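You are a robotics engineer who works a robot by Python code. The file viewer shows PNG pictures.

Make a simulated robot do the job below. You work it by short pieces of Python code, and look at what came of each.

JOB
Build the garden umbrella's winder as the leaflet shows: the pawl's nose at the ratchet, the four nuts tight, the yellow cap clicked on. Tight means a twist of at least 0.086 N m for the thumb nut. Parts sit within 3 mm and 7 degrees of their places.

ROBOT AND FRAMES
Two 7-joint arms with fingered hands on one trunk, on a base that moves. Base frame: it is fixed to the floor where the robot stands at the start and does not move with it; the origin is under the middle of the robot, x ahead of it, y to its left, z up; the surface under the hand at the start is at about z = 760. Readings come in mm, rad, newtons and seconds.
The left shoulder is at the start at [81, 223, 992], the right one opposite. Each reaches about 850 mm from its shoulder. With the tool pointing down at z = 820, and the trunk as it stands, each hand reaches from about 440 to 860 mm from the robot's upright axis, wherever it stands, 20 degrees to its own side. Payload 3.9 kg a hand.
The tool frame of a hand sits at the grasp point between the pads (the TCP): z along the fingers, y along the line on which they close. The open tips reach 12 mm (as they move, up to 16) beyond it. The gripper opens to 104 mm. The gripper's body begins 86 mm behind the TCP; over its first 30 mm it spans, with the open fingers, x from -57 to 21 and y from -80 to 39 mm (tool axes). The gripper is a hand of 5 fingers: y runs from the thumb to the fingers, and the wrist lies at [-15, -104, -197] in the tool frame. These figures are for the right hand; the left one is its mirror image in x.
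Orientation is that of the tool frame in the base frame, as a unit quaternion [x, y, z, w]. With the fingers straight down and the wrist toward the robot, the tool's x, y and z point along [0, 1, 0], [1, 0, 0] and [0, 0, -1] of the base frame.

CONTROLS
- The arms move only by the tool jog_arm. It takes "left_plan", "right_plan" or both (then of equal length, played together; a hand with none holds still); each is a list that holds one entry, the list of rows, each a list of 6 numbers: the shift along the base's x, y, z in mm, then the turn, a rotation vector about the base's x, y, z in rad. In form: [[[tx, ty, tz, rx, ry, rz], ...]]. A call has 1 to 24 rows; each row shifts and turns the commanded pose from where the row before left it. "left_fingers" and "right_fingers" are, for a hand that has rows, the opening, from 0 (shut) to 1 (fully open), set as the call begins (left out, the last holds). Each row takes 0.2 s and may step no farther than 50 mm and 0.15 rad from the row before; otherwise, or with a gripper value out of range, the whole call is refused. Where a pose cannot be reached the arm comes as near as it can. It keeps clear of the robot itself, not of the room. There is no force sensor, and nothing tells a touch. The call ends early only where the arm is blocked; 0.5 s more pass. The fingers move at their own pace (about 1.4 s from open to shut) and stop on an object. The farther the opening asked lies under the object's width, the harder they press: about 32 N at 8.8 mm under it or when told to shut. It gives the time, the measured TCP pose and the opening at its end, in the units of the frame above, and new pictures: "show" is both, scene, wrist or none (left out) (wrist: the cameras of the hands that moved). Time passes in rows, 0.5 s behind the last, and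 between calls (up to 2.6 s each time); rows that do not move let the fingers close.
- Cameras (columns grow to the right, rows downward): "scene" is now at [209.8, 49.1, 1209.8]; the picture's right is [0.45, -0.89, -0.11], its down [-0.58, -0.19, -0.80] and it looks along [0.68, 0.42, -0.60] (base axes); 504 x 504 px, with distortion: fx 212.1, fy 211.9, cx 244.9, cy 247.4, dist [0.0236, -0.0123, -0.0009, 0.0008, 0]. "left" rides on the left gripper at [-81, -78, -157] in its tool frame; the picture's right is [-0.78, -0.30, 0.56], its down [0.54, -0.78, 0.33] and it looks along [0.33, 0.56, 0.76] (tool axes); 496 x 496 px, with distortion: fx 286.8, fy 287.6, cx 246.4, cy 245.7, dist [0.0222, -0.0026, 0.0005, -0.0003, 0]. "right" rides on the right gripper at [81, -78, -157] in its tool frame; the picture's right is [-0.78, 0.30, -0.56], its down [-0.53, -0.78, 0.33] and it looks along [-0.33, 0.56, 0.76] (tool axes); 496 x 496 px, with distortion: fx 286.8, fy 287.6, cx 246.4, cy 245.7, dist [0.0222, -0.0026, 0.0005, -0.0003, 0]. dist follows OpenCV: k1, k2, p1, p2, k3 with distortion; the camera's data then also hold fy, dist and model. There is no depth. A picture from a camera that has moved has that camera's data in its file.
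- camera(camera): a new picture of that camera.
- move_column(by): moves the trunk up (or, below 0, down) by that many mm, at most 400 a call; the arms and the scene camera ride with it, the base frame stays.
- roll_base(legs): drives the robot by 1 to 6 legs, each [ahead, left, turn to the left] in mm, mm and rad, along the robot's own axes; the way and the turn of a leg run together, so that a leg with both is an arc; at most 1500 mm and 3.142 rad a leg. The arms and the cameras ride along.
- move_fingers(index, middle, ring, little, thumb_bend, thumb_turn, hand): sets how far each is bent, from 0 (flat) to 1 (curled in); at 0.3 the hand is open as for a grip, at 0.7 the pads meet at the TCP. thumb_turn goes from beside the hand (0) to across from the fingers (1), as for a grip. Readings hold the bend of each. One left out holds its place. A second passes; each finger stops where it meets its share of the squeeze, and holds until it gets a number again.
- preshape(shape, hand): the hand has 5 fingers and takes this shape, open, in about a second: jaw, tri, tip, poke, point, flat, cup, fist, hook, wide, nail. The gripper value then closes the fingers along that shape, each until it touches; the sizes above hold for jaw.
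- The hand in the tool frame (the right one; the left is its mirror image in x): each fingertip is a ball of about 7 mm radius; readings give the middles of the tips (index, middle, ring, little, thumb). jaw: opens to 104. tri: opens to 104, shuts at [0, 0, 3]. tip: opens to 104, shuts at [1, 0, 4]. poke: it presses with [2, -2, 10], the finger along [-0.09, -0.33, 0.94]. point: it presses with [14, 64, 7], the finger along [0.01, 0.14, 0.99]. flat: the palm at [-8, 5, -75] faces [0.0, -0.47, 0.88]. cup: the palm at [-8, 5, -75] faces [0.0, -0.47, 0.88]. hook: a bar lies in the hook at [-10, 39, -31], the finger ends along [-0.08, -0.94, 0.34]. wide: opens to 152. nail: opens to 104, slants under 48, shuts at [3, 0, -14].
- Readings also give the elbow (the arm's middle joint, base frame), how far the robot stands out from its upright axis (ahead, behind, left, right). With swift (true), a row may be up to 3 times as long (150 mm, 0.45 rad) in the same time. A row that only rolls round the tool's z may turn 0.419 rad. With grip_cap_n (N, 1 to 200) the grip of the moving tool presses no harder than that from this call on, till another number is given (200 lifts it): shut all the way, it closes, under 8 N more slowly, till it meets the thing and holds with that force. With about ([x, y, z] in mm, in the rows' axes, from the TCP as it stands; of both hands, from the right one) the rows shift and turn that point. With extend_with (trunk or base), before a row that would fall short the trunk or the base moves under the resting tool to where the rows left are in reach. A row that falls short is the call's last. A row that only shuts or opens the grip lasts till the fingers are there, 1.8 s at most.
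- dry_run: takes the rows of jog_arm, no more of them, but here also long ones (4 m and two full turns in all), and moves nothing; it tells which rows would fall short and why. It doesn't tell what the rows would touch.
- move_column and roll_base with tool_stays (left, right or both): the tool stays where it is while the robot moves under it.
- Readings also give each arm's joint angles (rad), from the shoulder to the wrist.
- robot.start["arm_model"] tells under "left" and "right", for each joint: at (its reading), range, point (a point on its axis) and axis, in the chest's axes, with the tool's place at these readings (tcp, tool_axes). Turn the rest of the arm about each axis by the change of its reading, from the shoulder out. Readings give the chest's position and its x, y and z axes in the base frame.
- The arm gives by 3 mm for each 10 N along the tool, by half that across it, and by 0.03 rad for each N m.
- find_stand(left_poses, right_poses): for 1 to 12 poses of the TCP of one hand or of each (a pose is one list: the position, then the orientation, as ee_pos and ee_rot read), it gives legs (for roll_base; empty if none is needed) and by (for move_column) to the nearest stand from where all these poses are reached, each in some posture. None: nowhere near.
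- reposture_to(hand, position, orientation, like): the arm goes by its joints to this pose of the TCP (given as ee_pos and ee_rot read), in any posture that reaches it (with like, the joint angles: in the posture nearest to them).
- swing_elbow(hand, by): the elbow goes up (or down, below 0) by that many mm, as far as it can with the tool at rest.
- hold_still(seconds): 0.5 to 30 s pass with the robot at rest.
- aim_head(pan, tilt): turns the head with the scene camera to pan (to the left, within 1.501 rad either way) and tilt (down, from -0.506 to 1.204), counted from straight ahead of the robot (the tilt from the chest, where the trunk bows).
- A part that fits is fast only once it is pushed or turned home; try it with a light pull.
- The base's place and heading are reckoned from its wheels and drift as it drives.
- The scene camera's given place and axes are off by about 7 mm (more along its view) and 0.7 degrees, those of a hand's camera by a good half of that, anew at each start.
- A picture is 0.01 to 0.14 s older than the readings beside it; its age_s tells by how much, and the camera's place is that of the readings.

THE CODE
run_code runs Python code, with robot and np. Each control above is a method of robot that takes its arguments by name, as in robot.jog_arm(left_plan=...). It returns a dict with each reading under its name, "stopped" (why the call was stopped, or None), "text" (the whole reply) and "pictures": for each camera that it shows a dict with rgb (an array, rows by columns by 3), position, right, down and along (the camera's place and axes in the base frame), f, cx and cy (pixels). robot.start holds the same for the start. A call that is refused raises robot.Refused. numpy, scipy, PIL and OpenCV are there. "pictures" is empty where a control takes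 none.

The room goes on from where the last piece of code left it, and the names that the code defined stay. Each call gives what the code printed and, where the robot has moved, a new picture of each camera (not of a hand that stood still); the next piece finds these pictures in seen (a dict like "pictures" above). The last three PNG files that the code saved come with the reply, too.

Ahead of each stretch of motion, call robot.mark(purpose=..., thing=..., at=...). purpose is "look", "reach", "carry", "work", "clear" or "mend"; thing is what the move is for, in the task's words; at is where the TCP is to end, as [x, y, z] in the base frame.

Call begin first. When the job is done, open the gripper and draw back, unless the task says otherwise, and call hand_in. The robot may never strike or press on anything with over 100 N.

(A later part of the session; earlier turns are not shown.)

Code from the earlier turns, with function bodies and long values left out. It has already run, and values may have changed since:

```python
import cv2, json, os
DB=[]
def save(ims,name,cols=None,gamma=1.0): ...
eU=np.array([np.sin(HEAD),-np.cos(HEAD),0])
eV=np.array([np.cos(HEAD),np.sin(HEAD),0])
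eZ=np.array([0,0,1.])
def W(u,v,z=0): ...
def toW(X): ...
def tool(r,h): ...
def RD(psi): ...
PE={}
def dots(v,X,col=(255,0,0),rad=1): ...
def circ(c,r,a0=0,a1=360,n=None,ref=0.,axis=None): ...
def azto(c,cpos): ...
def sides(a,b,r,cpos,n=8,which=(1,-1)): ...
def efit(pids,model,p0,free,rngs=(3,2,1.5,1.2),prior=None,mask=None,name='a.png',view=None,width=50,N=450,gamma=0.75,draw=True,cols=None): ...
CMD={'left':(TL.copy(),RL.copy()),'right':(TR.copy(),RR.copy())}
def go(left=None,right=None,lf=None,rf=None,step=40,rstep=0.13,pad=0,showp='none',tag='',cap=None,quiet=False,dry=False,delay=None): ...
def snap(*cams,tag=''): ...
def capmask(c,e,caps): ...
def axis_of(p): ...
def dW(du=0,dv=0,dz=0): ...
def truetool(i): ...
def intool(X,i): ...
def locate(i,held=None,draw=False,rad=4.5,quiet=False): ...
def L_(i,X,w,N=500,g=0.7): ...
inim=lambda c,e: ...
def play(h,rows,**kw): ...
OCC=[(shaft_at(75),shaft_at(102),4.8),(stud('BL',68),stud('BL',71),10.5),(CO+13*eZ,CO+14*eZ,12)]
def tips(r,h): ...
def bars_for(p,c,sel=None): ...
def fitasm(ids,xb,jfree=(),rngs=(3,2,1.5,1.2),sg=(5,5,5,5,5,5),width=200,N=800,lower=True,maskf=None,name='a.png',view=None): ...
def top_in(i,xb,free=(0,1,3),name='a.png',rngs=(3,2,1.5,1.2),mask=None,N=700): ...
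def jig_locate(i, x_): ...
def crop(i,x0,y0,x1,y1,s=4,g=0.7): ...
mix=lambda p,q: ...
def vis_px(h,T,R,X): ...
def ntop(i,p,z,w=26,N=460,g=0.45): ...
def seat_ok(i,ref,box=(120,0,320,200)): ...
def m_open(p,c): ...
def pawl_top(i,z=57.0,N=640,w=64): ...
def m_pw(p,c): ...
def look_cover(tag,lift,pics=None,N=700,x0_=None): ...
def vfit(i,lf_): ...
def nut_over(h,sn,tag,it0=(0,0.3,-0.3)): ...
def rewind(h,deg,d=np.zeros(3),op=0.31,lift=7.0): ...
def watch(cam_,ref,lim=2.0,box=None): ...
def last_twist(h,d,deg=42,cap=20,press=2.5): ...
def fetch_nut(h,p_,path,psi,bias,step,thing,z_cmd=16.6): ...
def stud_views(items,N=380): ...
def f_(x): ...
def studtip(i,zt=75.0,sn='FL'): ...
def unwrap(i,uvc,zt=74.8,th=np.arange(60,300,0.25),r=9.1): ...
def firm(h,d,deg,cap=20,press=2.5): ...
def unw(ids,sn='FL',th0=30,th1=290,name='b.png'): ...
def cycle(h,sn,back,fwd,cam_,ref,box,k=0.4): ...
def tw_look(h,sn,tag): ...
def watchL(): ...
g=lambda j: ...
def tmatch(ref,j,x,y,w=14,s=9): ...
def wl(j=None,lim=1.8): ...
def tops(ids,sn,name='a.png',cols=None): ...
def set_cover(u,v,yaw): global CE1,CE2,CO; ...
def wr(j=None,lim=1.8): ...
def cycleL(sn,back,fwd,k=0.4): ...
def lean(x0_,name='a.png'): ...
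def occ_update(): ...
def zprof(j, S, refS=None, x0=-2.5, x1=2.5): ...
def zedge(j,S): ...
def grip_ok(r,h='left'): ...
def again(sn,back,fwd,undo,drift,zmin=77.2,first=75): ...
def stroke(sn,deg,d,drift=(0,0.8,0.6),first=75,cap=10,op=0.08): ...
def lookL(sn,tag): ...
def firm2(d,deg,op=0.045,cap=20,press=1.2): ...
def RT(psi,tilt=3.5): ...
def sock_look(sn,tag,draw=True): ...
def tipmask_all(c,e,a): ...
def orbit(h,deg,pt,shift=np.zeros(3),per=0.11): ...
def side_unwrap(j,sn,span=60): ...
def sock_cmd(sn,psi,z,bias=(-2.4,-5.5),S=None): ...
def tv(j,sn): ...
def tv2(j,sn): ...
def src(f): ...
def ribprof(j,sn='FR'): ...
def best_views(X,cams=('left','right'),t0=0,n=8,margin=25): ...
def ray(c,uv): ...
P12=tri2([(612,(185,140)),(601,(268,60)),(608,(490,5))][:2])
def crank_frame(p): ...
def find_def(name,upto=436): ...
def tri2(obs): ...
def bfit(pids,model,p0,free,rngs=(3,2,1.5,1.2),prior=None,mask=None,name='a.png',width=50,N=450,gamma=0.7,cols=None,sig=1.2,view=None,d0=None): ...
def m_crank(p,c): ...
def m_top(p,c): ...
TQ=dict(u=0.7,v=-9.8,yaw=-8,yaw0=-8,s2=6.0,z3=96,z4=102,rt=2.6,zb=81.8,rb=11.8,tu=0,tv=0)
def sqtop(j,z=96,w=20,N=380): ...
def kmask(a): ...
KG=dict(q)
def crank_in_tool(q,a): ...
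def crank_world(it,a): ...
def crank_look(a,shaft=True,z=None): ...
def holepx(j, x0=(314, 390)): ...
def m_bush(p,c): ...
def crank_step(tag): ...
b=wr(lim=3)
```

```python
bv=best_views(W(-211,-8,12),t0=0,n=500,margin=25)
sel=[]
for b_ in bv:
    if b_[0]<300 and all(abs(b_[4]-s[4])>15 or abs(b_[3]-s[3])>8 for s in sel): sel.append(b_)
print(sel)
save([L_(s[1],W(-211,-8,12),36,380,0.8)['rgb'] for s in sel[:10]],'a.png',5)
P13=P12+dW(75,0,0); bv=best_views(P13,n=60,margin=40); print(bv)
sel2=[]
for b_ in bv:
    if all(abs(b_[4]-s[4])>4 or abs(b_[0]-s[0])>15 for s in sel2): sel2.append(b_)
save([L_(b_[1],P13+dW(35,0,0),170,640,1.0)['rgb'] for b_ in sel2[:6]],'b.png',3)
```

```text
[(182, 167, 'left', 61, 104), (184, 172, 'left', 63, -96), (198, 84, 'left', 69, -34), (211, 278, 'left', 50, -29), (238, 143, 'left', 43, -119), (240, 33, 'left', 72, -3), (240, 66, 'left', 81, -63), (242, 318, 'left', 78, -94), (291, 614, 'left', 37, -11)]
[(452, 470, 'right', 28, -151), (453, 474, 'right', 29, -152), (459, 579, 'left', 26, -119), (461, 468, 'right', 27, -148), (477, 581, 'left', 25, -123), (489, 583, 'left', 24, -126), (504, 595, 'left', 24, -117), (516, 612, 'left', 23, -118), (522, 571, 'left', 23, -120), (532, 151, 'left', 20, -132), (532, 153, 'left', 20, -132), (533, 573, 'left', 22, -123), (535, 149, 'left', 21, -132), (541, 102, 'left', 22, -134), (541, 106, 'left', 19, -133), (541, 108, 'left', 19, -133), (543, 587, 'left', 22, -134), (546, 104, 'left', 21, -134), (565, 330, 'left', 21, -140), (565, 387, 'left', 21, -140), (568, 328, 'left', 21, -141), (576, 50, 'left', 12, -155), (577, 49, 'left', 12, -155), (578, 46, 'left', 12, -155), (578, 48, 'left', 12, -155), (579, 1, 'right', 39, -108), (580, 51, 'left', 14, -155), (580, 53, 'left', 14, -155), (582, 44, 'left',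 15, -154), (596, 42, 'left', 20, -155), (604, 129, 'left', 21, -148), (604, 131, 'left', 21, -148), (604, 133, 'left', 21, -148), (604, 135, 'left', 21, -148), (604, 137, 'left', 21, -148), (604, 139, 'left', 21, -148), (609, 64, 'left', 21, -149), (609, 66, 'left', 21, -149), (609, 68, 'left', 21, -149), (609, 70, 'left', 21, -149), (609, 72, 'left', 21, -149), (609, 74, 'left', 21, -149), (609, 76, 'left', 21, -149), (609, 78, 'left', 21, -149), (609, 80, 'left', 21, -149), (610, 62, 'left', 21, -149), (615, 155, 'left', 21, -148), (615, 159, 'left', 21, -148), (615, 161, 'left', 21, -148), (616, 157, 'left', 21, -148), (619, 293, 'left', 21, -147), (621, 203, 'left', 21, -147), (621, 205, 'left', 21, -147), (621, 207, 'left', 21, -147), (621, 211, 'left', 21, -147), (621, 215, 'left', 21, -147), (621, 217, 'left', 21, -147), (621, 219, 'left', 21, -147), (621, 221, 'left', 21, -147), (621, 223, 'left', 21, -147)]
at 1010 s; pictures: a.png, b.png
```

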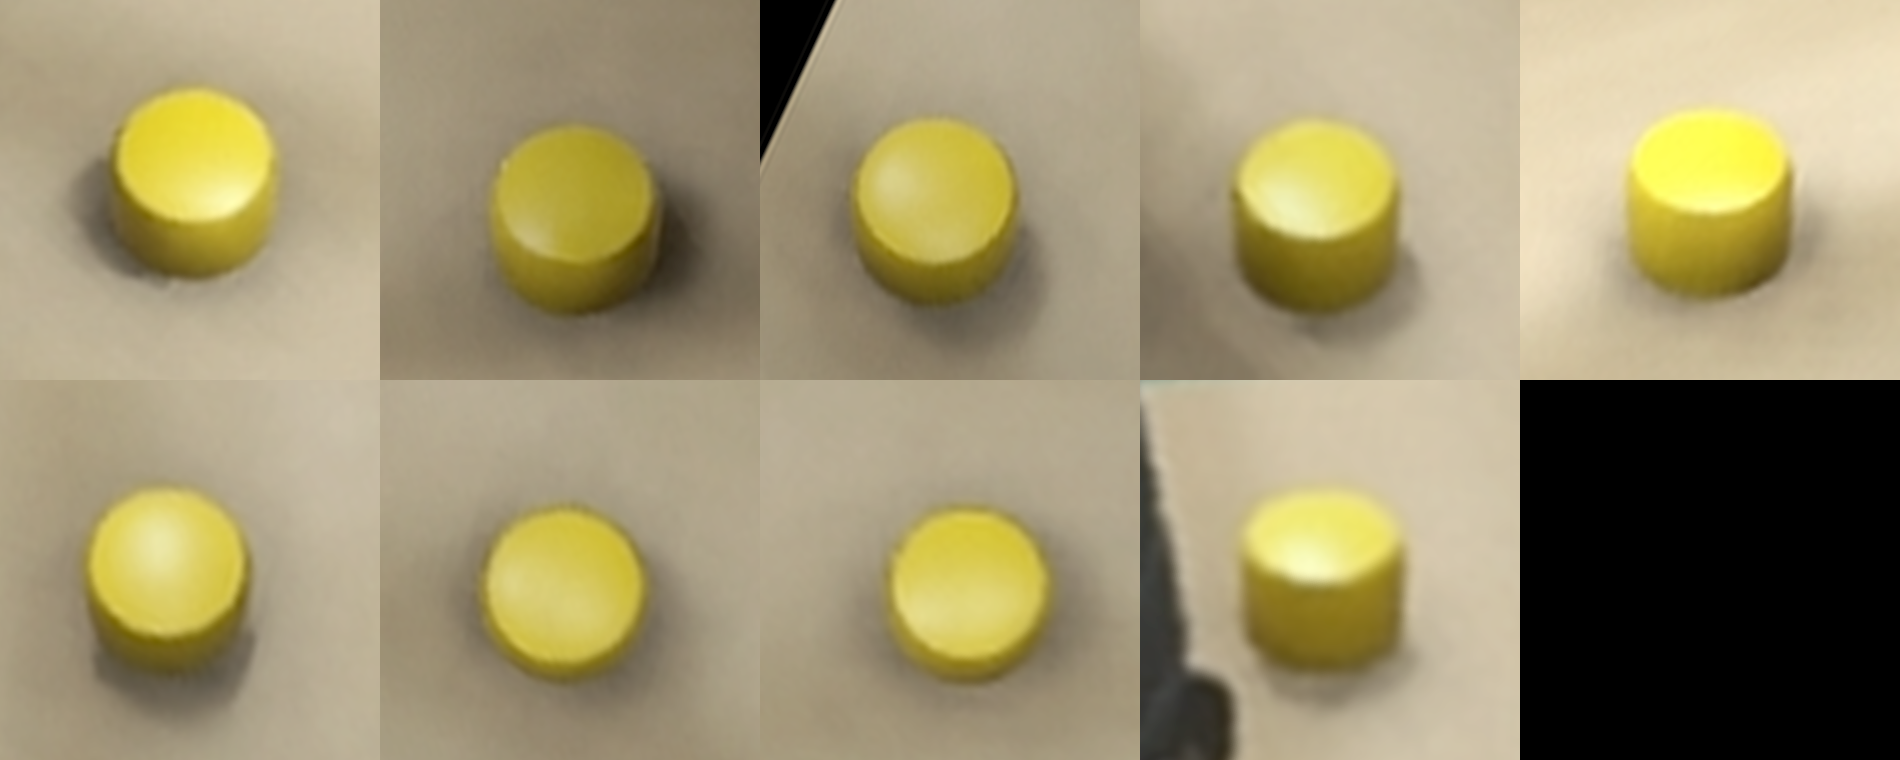

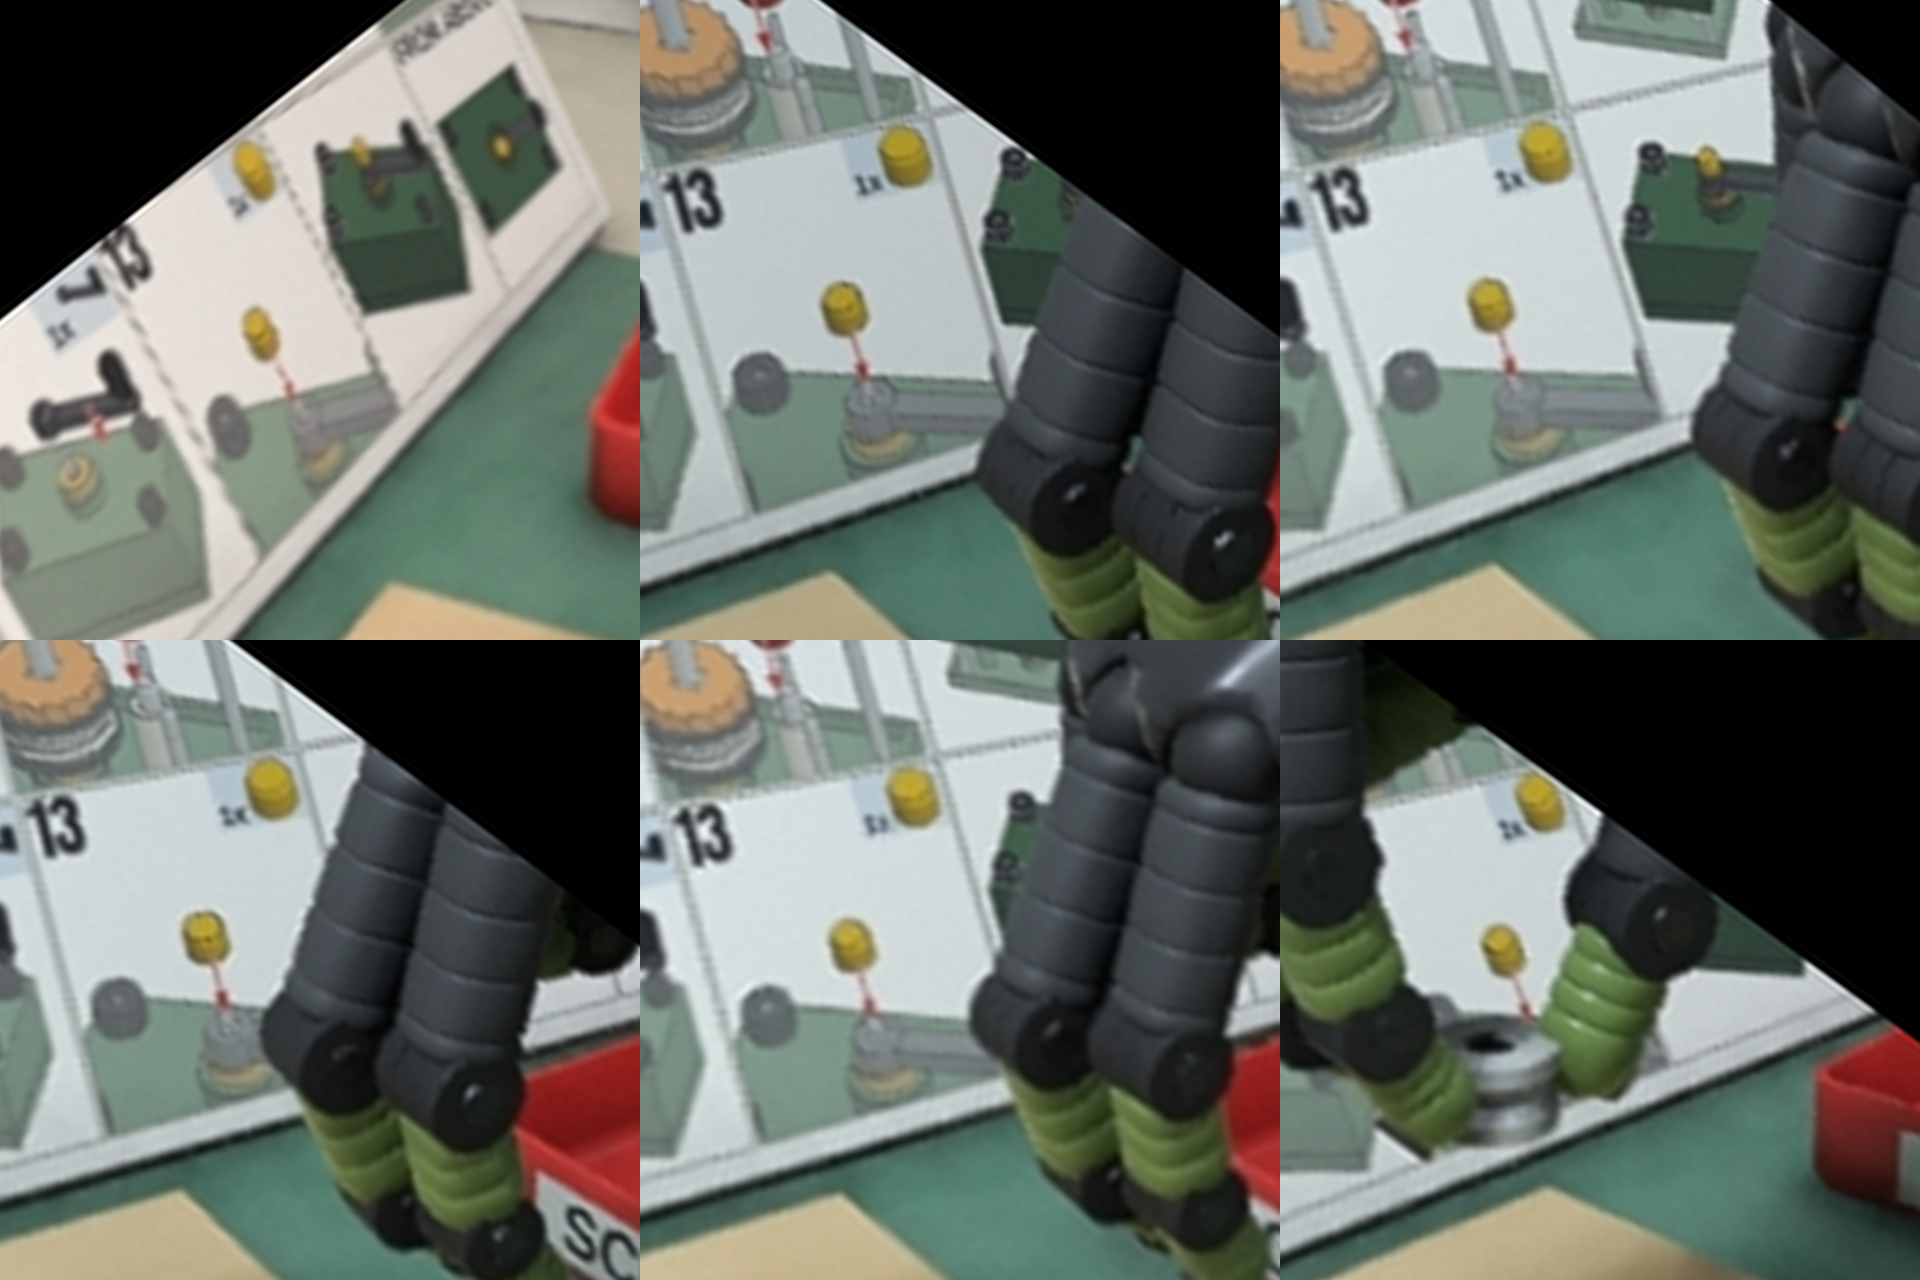

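```python
def m_cap(p,c):
    # (u,v,z): middle of the underside
    b=W(p['u'],p['v'],p['z']); ax=axis_of(p); o=b+ax*p['h']; a=azto(o,c['position'])
    L=[circ(o,p['r']-0.25,105,255,ref=a,n=20,axis=ax),circ(b,p['r']-0.05,-70,70,ref=a,n=20,axis=ax)]+sides(b,o,p['r'],c['position'],5)
    if p.get('near',1): L.append(circ(o,p['r']-0.4,-70,70,ref=a,n=18,axis=ax))
    return L
CQ=dict(u=-211,v=-8,z=5.2,h=11,r=7.8,tu=0,tv=0)
cq,D=bfit([167,172,84,278,143,33,614,616],m_cap,CQ,['u','v','h','r'],rngs=(4,3,2,1.5,1.2),width=30,N=400,cols=4,sig=1.2); print(D.round(1)); CQ=dict(cq)
r=play('left',[list(dW(-0.3,0.2,-1.3))+[0,0,0]])
a,q=crank_step('crank seated')
```

```text
u=-210.75(0.75) v=-9.49(0.73) h=11.15(0.07) r=7.42(0.03) | med px 0.11
[[-0.4 -0.5 -0.3]
 [ 1.4  0.  -0.2]
 [ 0.8  0.9 -0.8]
 [ 0.5  1.3  0.2]
 [-0.8 -0.8  0.1]
 [ 0.6  1.2 -1.8]
 [-0.7 -0.3  0.3]
 [-1.3 -1.3  1.1]]
left t 1010.5 psi -106.1 err [-1.7 -6.9 -1.7] rot [10.  5.  1.] tips [[-8.4, 8.4, 3.7], [8.7, 13.3, 4.3], [0.6, -16.9, 3.3]] None
pic 624 left crank seated
locate 624 left [ 0.9  2.2 -2.2  0.7 -5.6 -5.4] n 136 score 0.59 med px 0.13
pred {'u': 0.6, 'v': -10.0, 'z': 80.8, 'yaw': -0.2, 'pitch': -0.2, 'roll': 0.2}
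u=0.17(0.07) v=-9.51(0.05) yaw=-0.64(0.14) | med res px 0.10
u=0.77(0.06) v=-9.50(0.04) | med res px 0.09
u=0.93(0.11) v=-9.37(0.10) | med res px 0.09
hub - bush -0.59 -0.01 hole px [309.48 391.12] true [ 68.8 -13.8 107.4]
at 1011 s; pictures: scene, a.png
```

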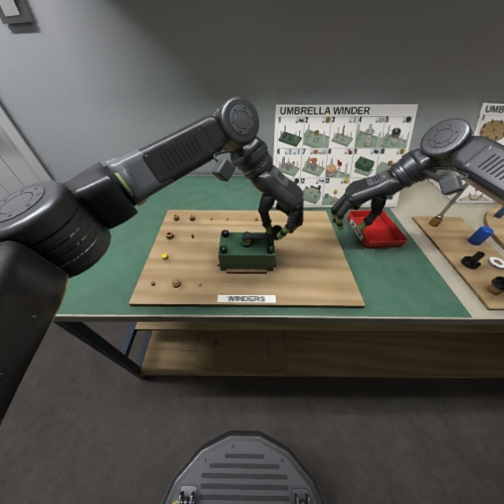

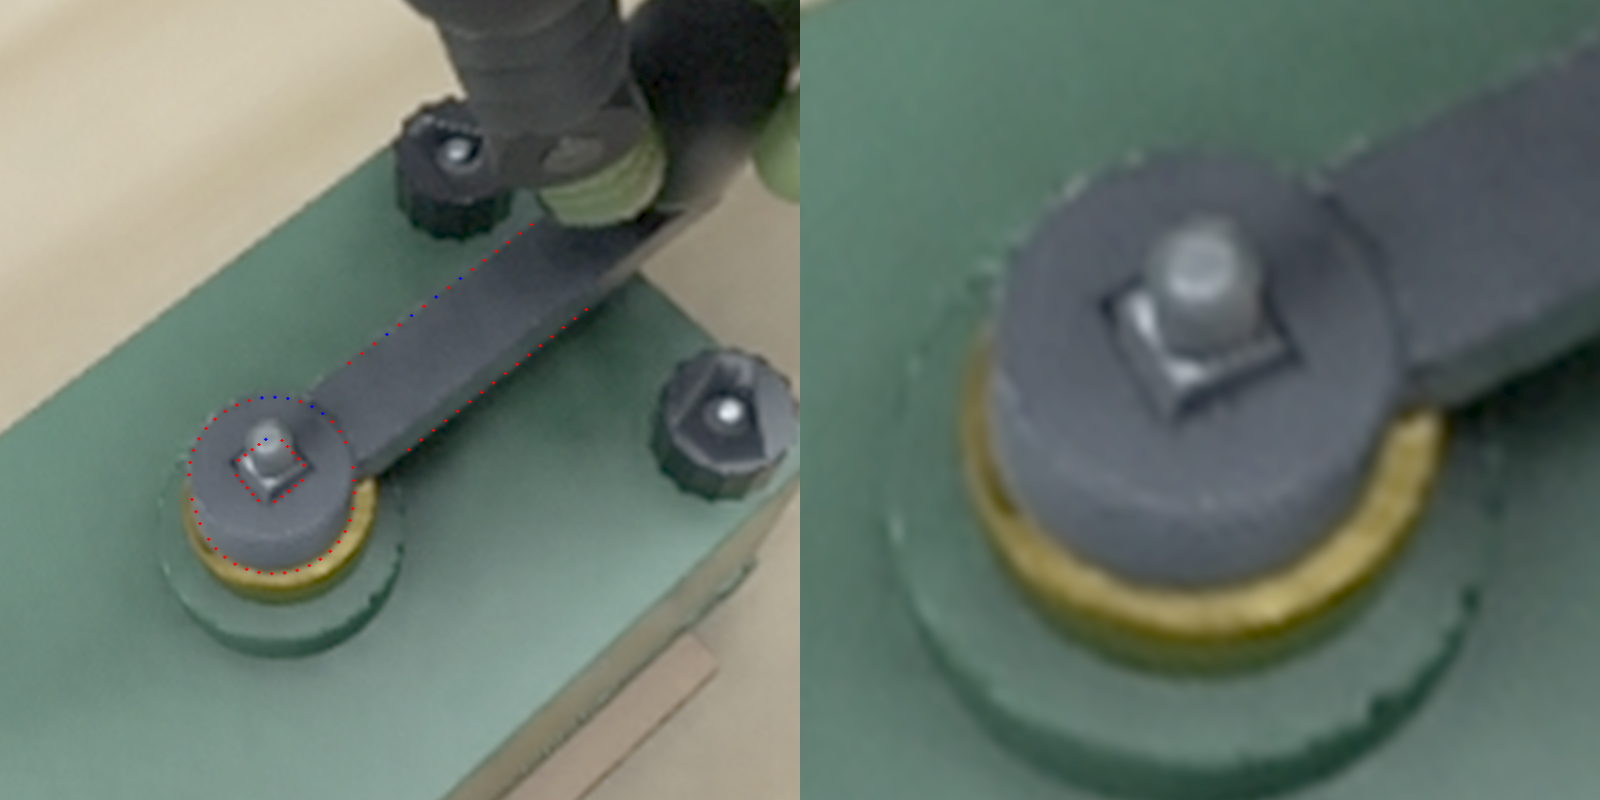

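```python
robot.mark(purpose='clear',thing='crank',at=[float(x) for x in W(69,-14,140)])
r=play('left',[[0]*6]*3+[list(dW(0,0,8))+[0,0,0],list(dW(0,0,12))+[0,0,0],list(dW(0,0,13))+[0,0,0]],left_fingers=0.32)
a,=snap('left',tag='crank released'); b=wr(lim=3)
caps=None
T,R=tool(DB[a]['read'],'left'); Lc=lambda X: (X-T)@R
KCAPS=[(W(0.5,-9.5,86),W(66,-10,86),9),(W(0.5,-9.5,84),W(0.5,-9.5,92),12),(W(67,-10,86),W(67,-10,114),12)]
OCC.extend(KCAPS); locate(a); locate(b)
p0=dict(KG,u=0.5,v=-9.5,z=82,yaw=-0.5,pitch=-2,roll=0,parts='hak')
q,vs=efit([a,b],m_crank,p0,['u','v','z','yaw','pitch'],rngs=(3,2,1.5,1.2),mask=lambda c,e: kmask(a)(c,e) if c['cam']=='left' else inim(c,e),width=100,N=800,gamma=0.55,prior={'z':(82,1.0)})
```

```text
left t 1013.4 psi -106.1 err [-2.  -5.6 -2.8] rot [8. 5. 1.] tips [[-9.7, 24.3, 3.7], [9.4, 24.6, 4.0], [-0.2, -24.6, 2.5]] None
pic 625 left crank released
pic 626 right watch
  winder px [-0.25  0.25] [-1.    0.25] [-0.5   0.25] ref [-0.25  0.75]
locate 625 left [ 0.7  2.1 -1.1  1.2 -5.4 -5.5] n 153 score 0.62 med px 0.14
locate 626 right [ 0.7  1.7 -0.1 -0.3  2.  -4.7] n 135 score 0.57 med px 0.19
u=0.20(0.08) v=-10.16(0.08) z=85.02(0.19) yaw=-0.26(0.09) pitch=-9.39(0.17) | med res px 0.16
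at 1013 s; pictures: scene, left, a.png
```

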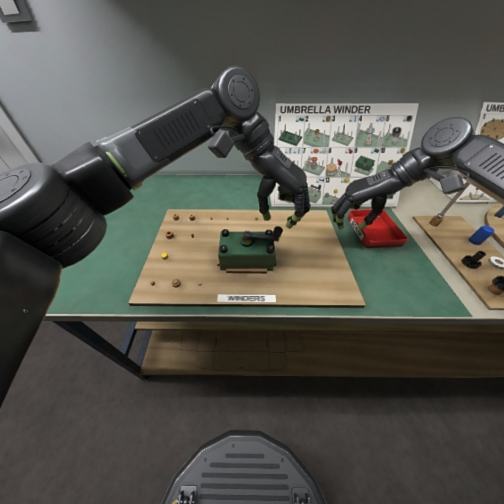

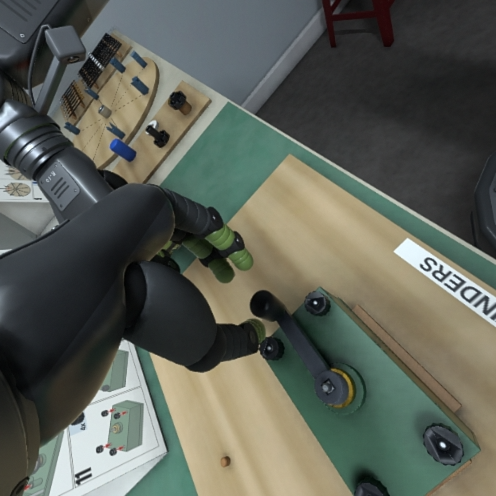

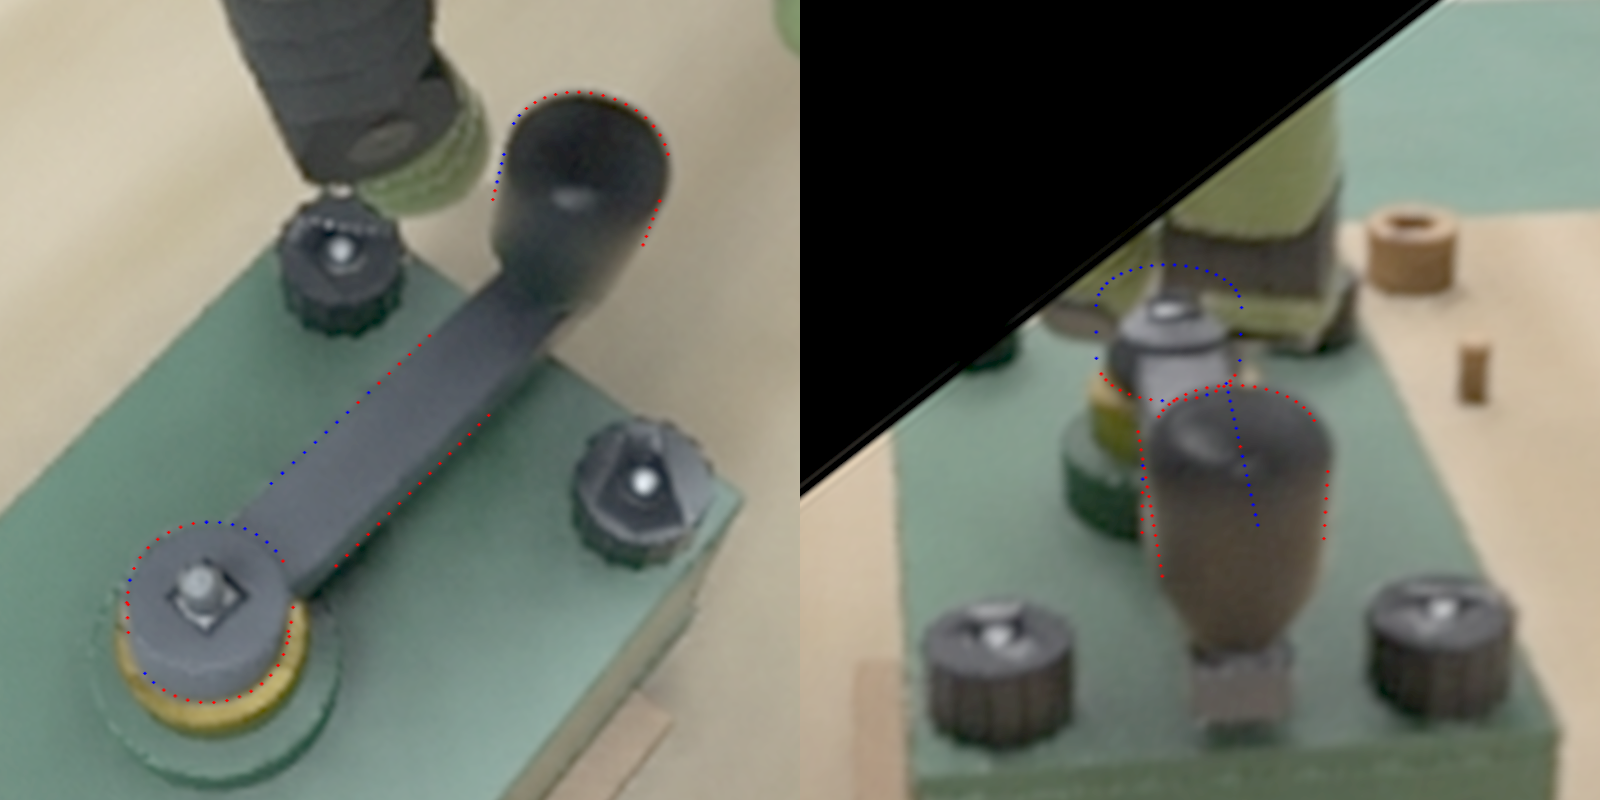

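```python
KS=dict(q)
CP=W(-210.6,-9.3,0); Rg=RD(-15); tg=CP-Rg@np.array([2.0,-0.5,0]); tg[2]=W(0,0,18)[2]; BI=dW(-2.4,-5.6,-2.8)
robot.mark(purpose='reach',thing='yellow cap',at=[float(x) for x in tg])
pts=[(W(-70,-11,132)-BI,RD(-58)),(W(-170,-9,85)-BI,RD(-25)),(tg+dW(0,0,24)-BI,Rg),(tg-BI,Rg)]
r=go(left=pts,step=[32,30,22,9],rstep=0.14)
a,=snap('left',tag='cap between'); locate(a)
def cmask(c,e):
    tp=tips(c['read'],'left'); T,R=tool(c['read'],'left')
    caps=[(tp[4],tp[4]+R@[0,-14,-18],8.3),(tp[4]+R@[0,-14,-18],tp[4]+R@[0,-25,-50],13),(tp[0],tp[0]+R@[0,12,-14],7.2)]
    return capmask(c,e,caps)
q,vs=efit([a],m_cap,CQ,['u','v'],rngs=(5,4,3,2,1.5,1.2),mask=cmask,width=70,N=700)
print('cap top in tool',intool(W(q['u'],q['v'],16.4),a).round(1),'true',toW(truetool(a)[0]).round(1))
```

```text
left t 1018.0 W [-207.6  -10.7   18.7] psi -15.4 tilt 0.7 w 32.2 q [1.955, 0.963, -1.775, 1.902, 1.162, -0.977, 0.824] stopped None
   err(meas-cmd) uvz [-1.5 -7.  -2.1] rot mrad [-2. 11. -7.] tips [[-9.7, 24.3, 3.7], [9.4, 24.6, 4.0], [-0.2, -24.6, 2.5]]
pic 627 left cap between
locate 627 left [ 1.5  0.6  0.1 -0.4 -2.2 -2. ] n 53 score 0.38 med px 0.16
u=-210.49(0.06) v=-9.71(0.05) | med res px 0.11
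cap top in tool [ 2.3 -1.1  2.4] true [-208.    -9.2   18.8]
at 1018 s; pictures: scene, left, a.png
```

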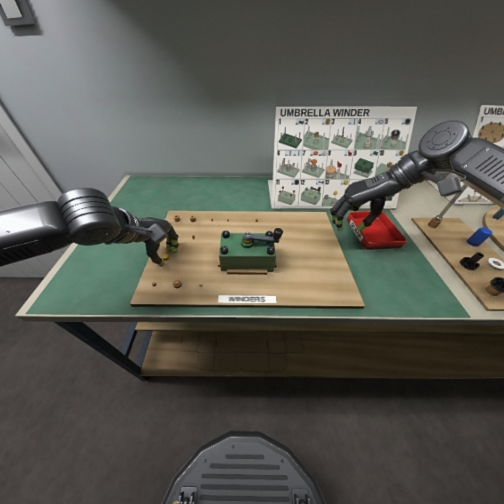

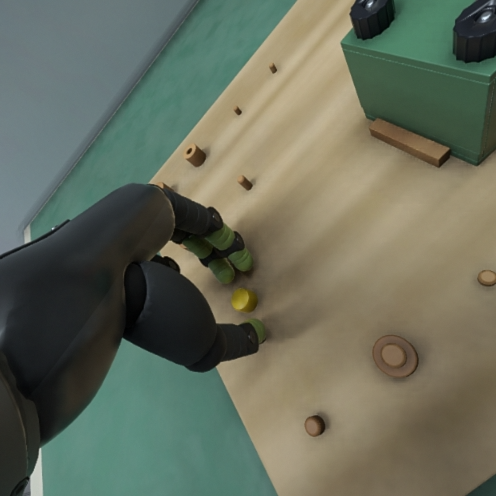

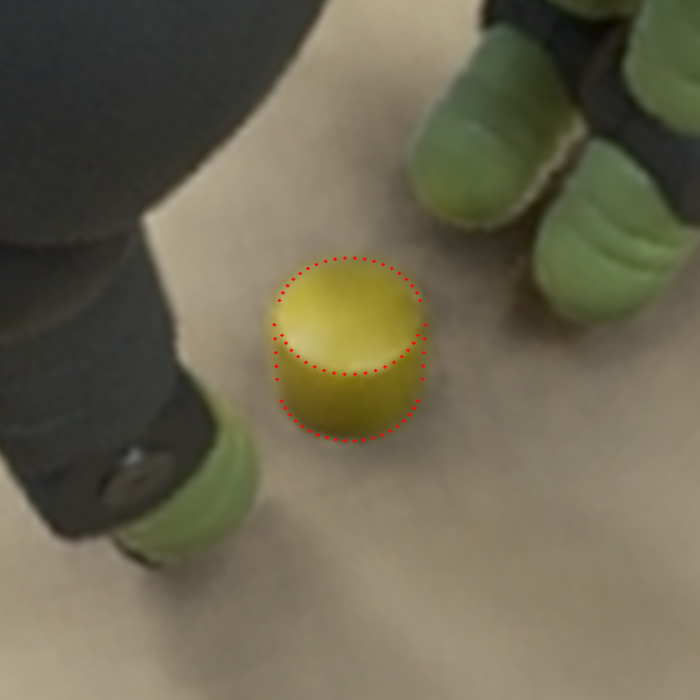

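```python
r=play('left',[list(dW(-0.9,0.1,-2.3))+[0,0,0]])
r=play('left',[[0]*6]*5,left_fingers=0.0,grip_cap_n=8); print(r['left_gripper_width'])
a,=snap('left',tag='cap gripped'); locate(a)
q,vs=efit([a],m_cap,dict(CQ,u=q['u'],v=q['v']),['u','v'],rngs=(4,3,2,1.5,1.2),mask=cmask,width=50,N=700)
print('cap top in tool',intool(W(q['u'],q['v'],16.4),a).round(1),'true',toW(truetool(a)[0]).round(1)); aC=a; CG=dict(q)
```

```text
left t 1019.0 psi -15.0 err [-1.5 -5.9 -2.9] rot [-4.  7. -7.] tips [[-9.7, 24.3, 3.7], [7.0, 23.8, 2.8], [-0.2, -24.6, 2.5]] None
left t 1021.0 psi -15.0 err [-1.9 -5.9 -3. ] rot [-4.  7. -7.] tips [[-8.1, 8.8, 3.4], [9.1, 9.8, 4.3], [0.1, -13.5, 3.7]] None
6.4
pic 628 left cap gripped
locate 628 left [ 0.4  3.6  0.7 -0.  -2.1 -1.5] n 52 score 0.52 med px 0.12
u=-213.41(0.07) v=-9.29(0.08) | med res px 0.10
cap top in tool [ 0.7 -0.9 -0.2] true [-212.5   -8.6   16.2]
at 1021 s; pictures: scene, left, a.png
```

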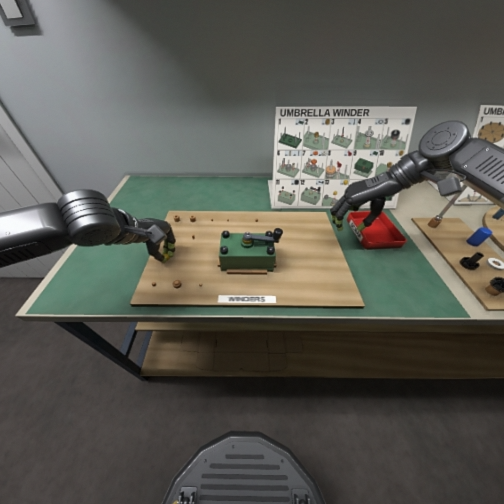

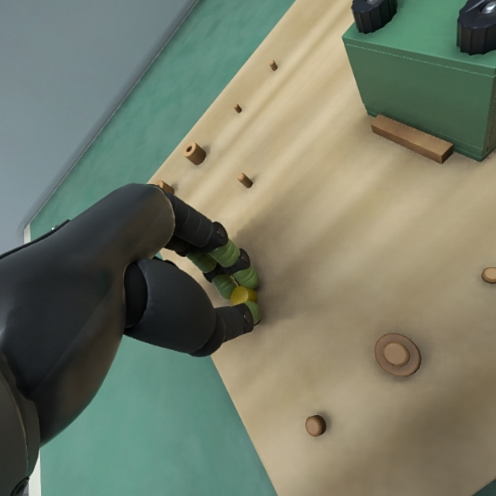

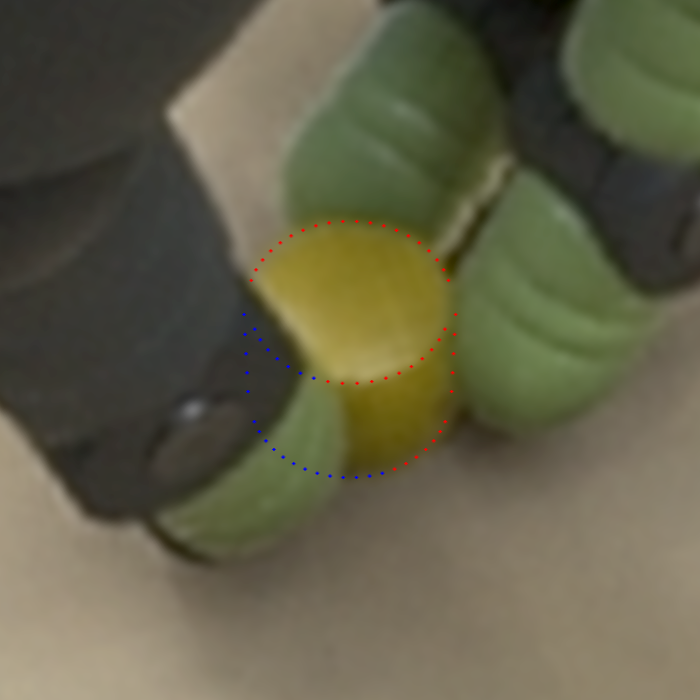

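```python
CT=intool(W(CG['u'],CG['v'],5.2),aC); CAX=truetool(aC)[1].T@eZ; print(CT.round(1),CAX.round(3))
Tp=W(0.6,-9.5,107.5)-Rg@CT
robot.mark(purpose='carry',thing='yellow cap',at=[float(x) for x in Tp])
c0=CMD['left'][0]; BI=dW(-2.6,-5.4,-2.8)
pts=[(c0+dW(0,0,22),None),(W(-165,-9,95)-BI,None),(W(-80,-9,124)-BI,None),(Tp+dW(-12,0,3)-BI,None),(Tp-BI,None)]
r=go(left=pts,step=[8,28,32,26,12])
def cap_world(a):
    T,R=truetool(a); o=toW(T+R@CT); ax=R@CAX; return dict(CQ,u=o[0],v=o[1],z=o[2],tu=np.degrees(ax@eU),tv=np.degrees(ax@eV))
src(axis_of)
a,b=snap('left','right',tag='cap over shaft'); CAPC=[((0.7,-0.9,0),(0.7,-0.9,9),9.5)]
locate(a,('left',CAPC)); locate(b)
p0=cap_world(a); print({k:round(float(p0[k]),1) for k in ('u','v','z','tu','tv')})
q,vs=efit([a,b],m_cap,p0,[],mask=cmask,width=60,N=800,view=W(0.6,-9.5,103),name=None)
for v in vs: dots(v,np.vstack(m_top(dict(TQ,u=0.6,v=-9.5,yaw=-1,yaw0=-1,rb=11.6,z4=101.3,z3=93.6),v)),(0,255,255))
save(vs,'a.png')
```

```text
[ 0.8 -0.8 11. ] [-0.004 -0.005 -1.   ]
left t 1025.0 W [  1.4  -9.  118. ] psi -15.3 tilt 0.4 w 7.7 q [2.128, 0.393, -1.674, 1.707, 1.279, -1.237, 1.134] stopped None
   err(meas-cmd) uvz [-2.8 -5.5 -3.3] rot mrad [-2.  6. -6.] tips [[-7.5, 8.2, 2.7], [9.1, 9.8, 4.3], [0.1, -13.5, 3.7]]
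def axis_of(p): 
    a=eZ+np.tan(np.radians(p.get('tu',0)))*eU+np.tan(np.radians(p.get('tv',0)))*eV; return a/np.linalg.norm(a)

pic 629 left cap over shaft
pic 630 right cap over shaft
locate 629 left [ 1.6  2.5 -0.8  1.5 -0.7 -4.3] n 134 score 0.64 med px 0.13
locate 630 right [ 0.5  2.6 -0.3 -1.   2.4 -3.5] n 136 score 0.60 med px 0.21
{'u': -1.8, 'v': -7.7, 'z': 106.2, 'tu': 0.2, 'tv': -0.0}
at 1025 s; pictures: scene, left, a.png
```

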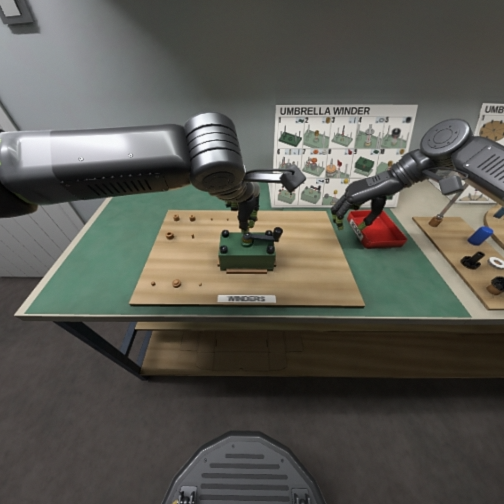

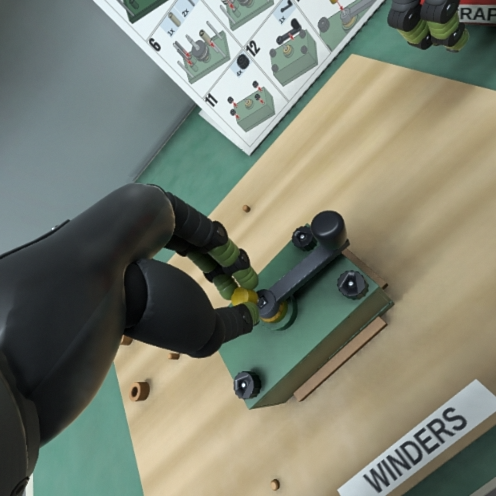

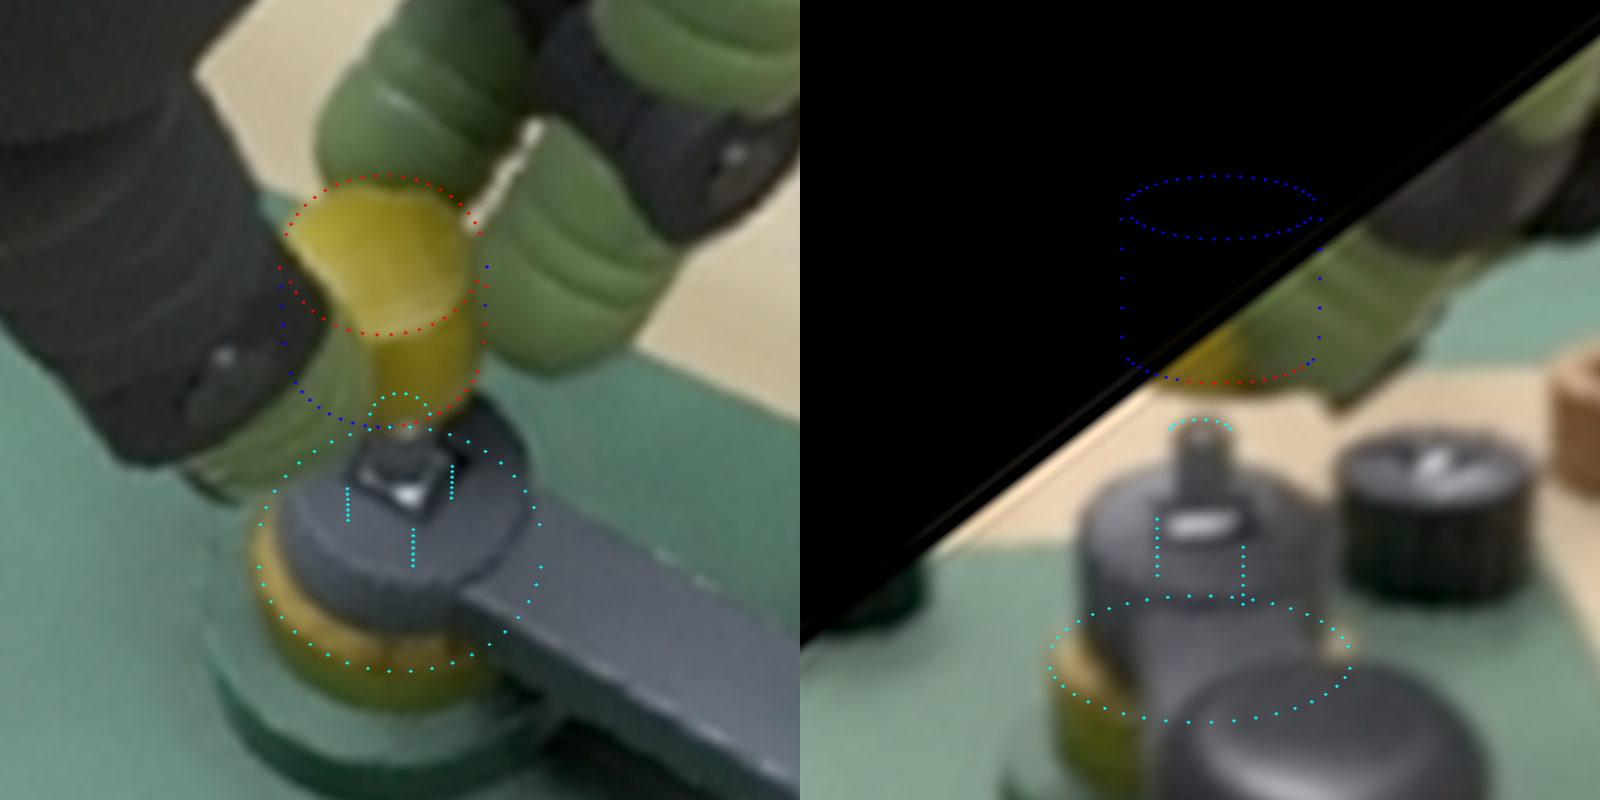

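```python
def ymask(c,e):
    # keep only edges that have yellow on one side
    im=c['rgb'].astype(float); ye=(im[...,0]>1.9*im[...,2])&(im[...,0]>0.98*im[...,1])&(im[...,0]>40)
    ye=cv2.dilate(ye.astype(np.uint8),np.ones((3,3),np.uint8)); k=np.clip(np.round(e).astype(int),0,495)
    return ye[k[:,1],k[:,0]]*((e.min(1)>3)&(e.max(1)<492))*(cmask(c,e) if c['cam']=='left' else 1)
q,vs=efit([a,b],m_cap,dict(p0,z=105.4),['u','v','z','tu','tv'],mask=ymask,width=36,N=600,view=W(0.6,-9.5,106),name=None,prior={'tu':(0,2),'tv':(0,2)},rngs=(2,1.5,1.2,1.0))
print('in tool',intool(W(q['u'],q['v'],q['z']),a).round(2),CT.round(2))
save([vs[0]['rgb'],vs[1]['rgb'],cv2.resize(crop(aC,222,276,272,326,12,0.7),(600,600)),cv2.resize(crop(a,222,276,272,326,12,0.7),(600,600))],'a.png',2)
```

```text
u=-2.12(0.13) v=-7.21(0.23) z=104.32(0.14) tu=-2.68(0.80) tv=0.39(1.08) | med res px 0.10
in tool [ 1.15 -0.46 12.87] [ 0.75 -0.82 10.97]
at 1025 s; pictures: a.png
```

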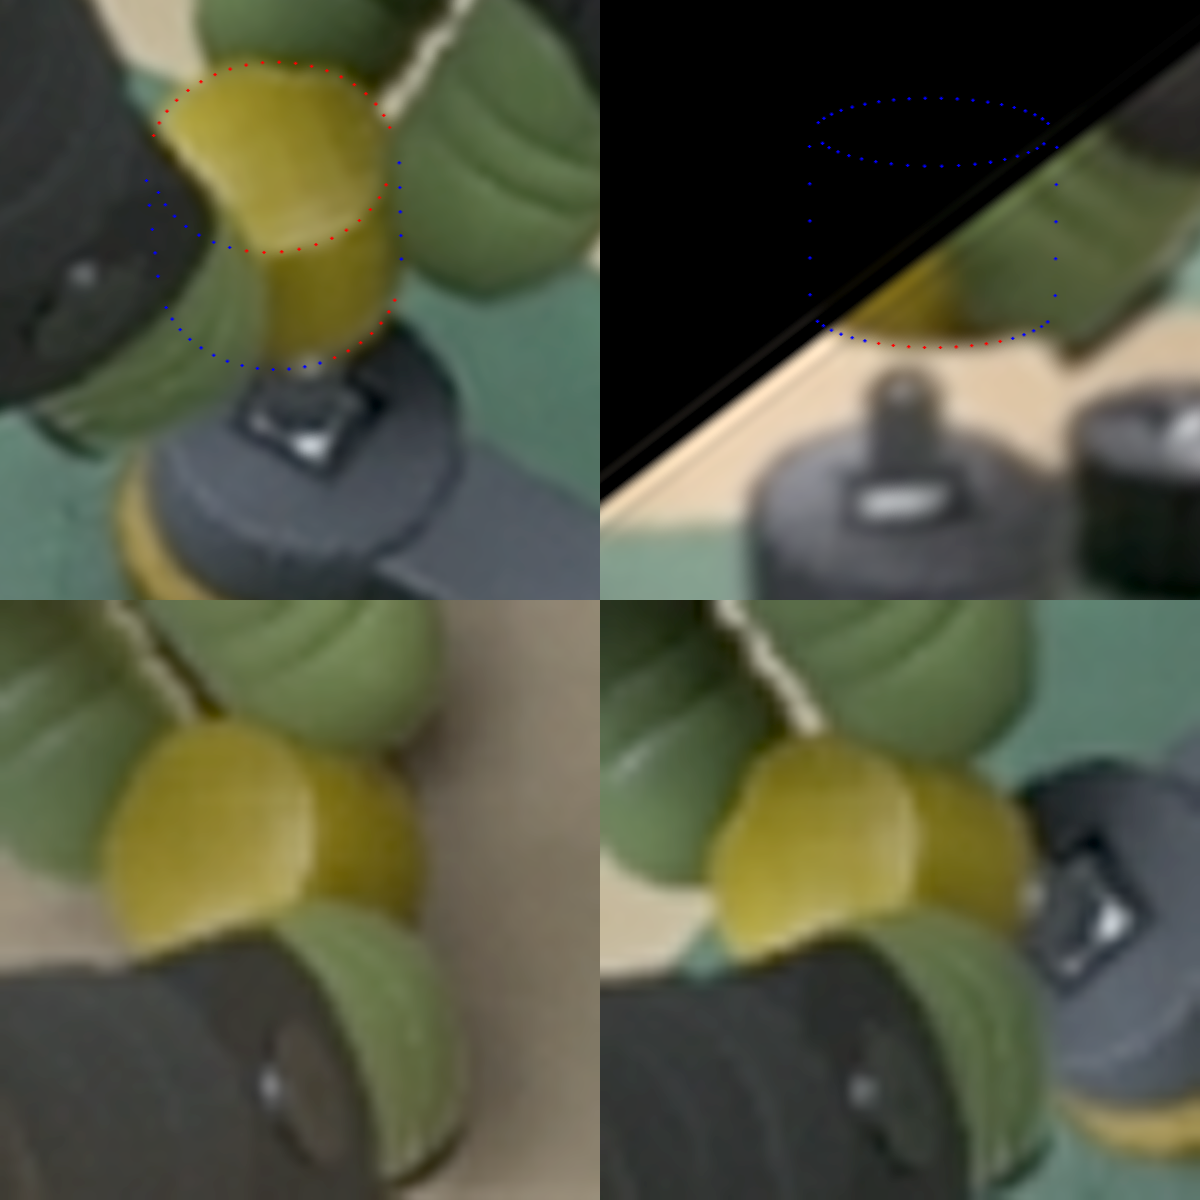

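```python
CT=intool(W(q['u'],q['v'],q['z']),a)
r=play('left',[list(dW(3.0,-2.1,-1.5)/2)+[0,0,0]]*2)
def cap_look(tag,zs=1.0):
    a,b=snap('left','right',tag=tag); locate(a,('left',CAPC)); locate(b,quiet=True); PE[b]=0.5*(PE[b]+PE[630])
    p0=cap_world(a); print('pred',{k:round(float(p0[k]),1) for k in ('u','v','z','tu','tv')},'true',toW(truetool(a)[0]).round(1))
    q,vs=efit([a,b],m_cap,p0,['u','v','z','tu','tv'],mask=ymask,width=36,N=600,view=W(0.6,-9.5,p0['z']),name=None,prior={'tu':(0,2),'tv':(0,2),'z':(p0['z'],zs)},rngs=(2,1.5,1.2,1.0))
    print('in tool',intool(W(q['u'],q['v'],q['z']),a).round(2),CT.round(2))
    raw=[L_(j,W(0.6,-9.5,p0['z']),36,600,0.6)['rgb'] for j in (a,b)]
    save([vs[0]['rgb'],vs[1]['rgb'],cv2.resize(crop(a,222,276,272,326,12,0.7),(600,600))]+raw+[L_(b,W(30,-9.5,95),70,600,0.6)['rgb']],'a.png',3); return a,b,q
a,b,q=cap_look('cap at tip')
```

```text
left t 1025.7 psi -15.0 err [-2.8 -5.9 -3.8] rot [-2.  6. -6.] tips [[-7.5, 8.2, 2.7], [9.1, 9.8, 4.3], [0.1, -13.5, 3.7]] None
pic 631 left cap at tip
pic 632 right cap at tip
locate 631 left [ 2.1  2.5 -0.4  1.6 -0.4 -4.7] n 130 score 0.63 med px 0.14
pred {'u': 1.0, 'v': -9.2, 'z': 102.7, 'tu': 0.2, 'tv': -0.0} true [  2.2  -9.  115.6]
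u=0.86(0.17) v=-9.20(0.27) z=102.46(0.13) tu=-2.19(1.08) tv=-0.27(1.30) | med res px 0.17
in tool [ 1.26 -0.43 13.15] [ 1.15 -0.46 12.87]
at 1026 s; pictures: scene, left, a.png
```

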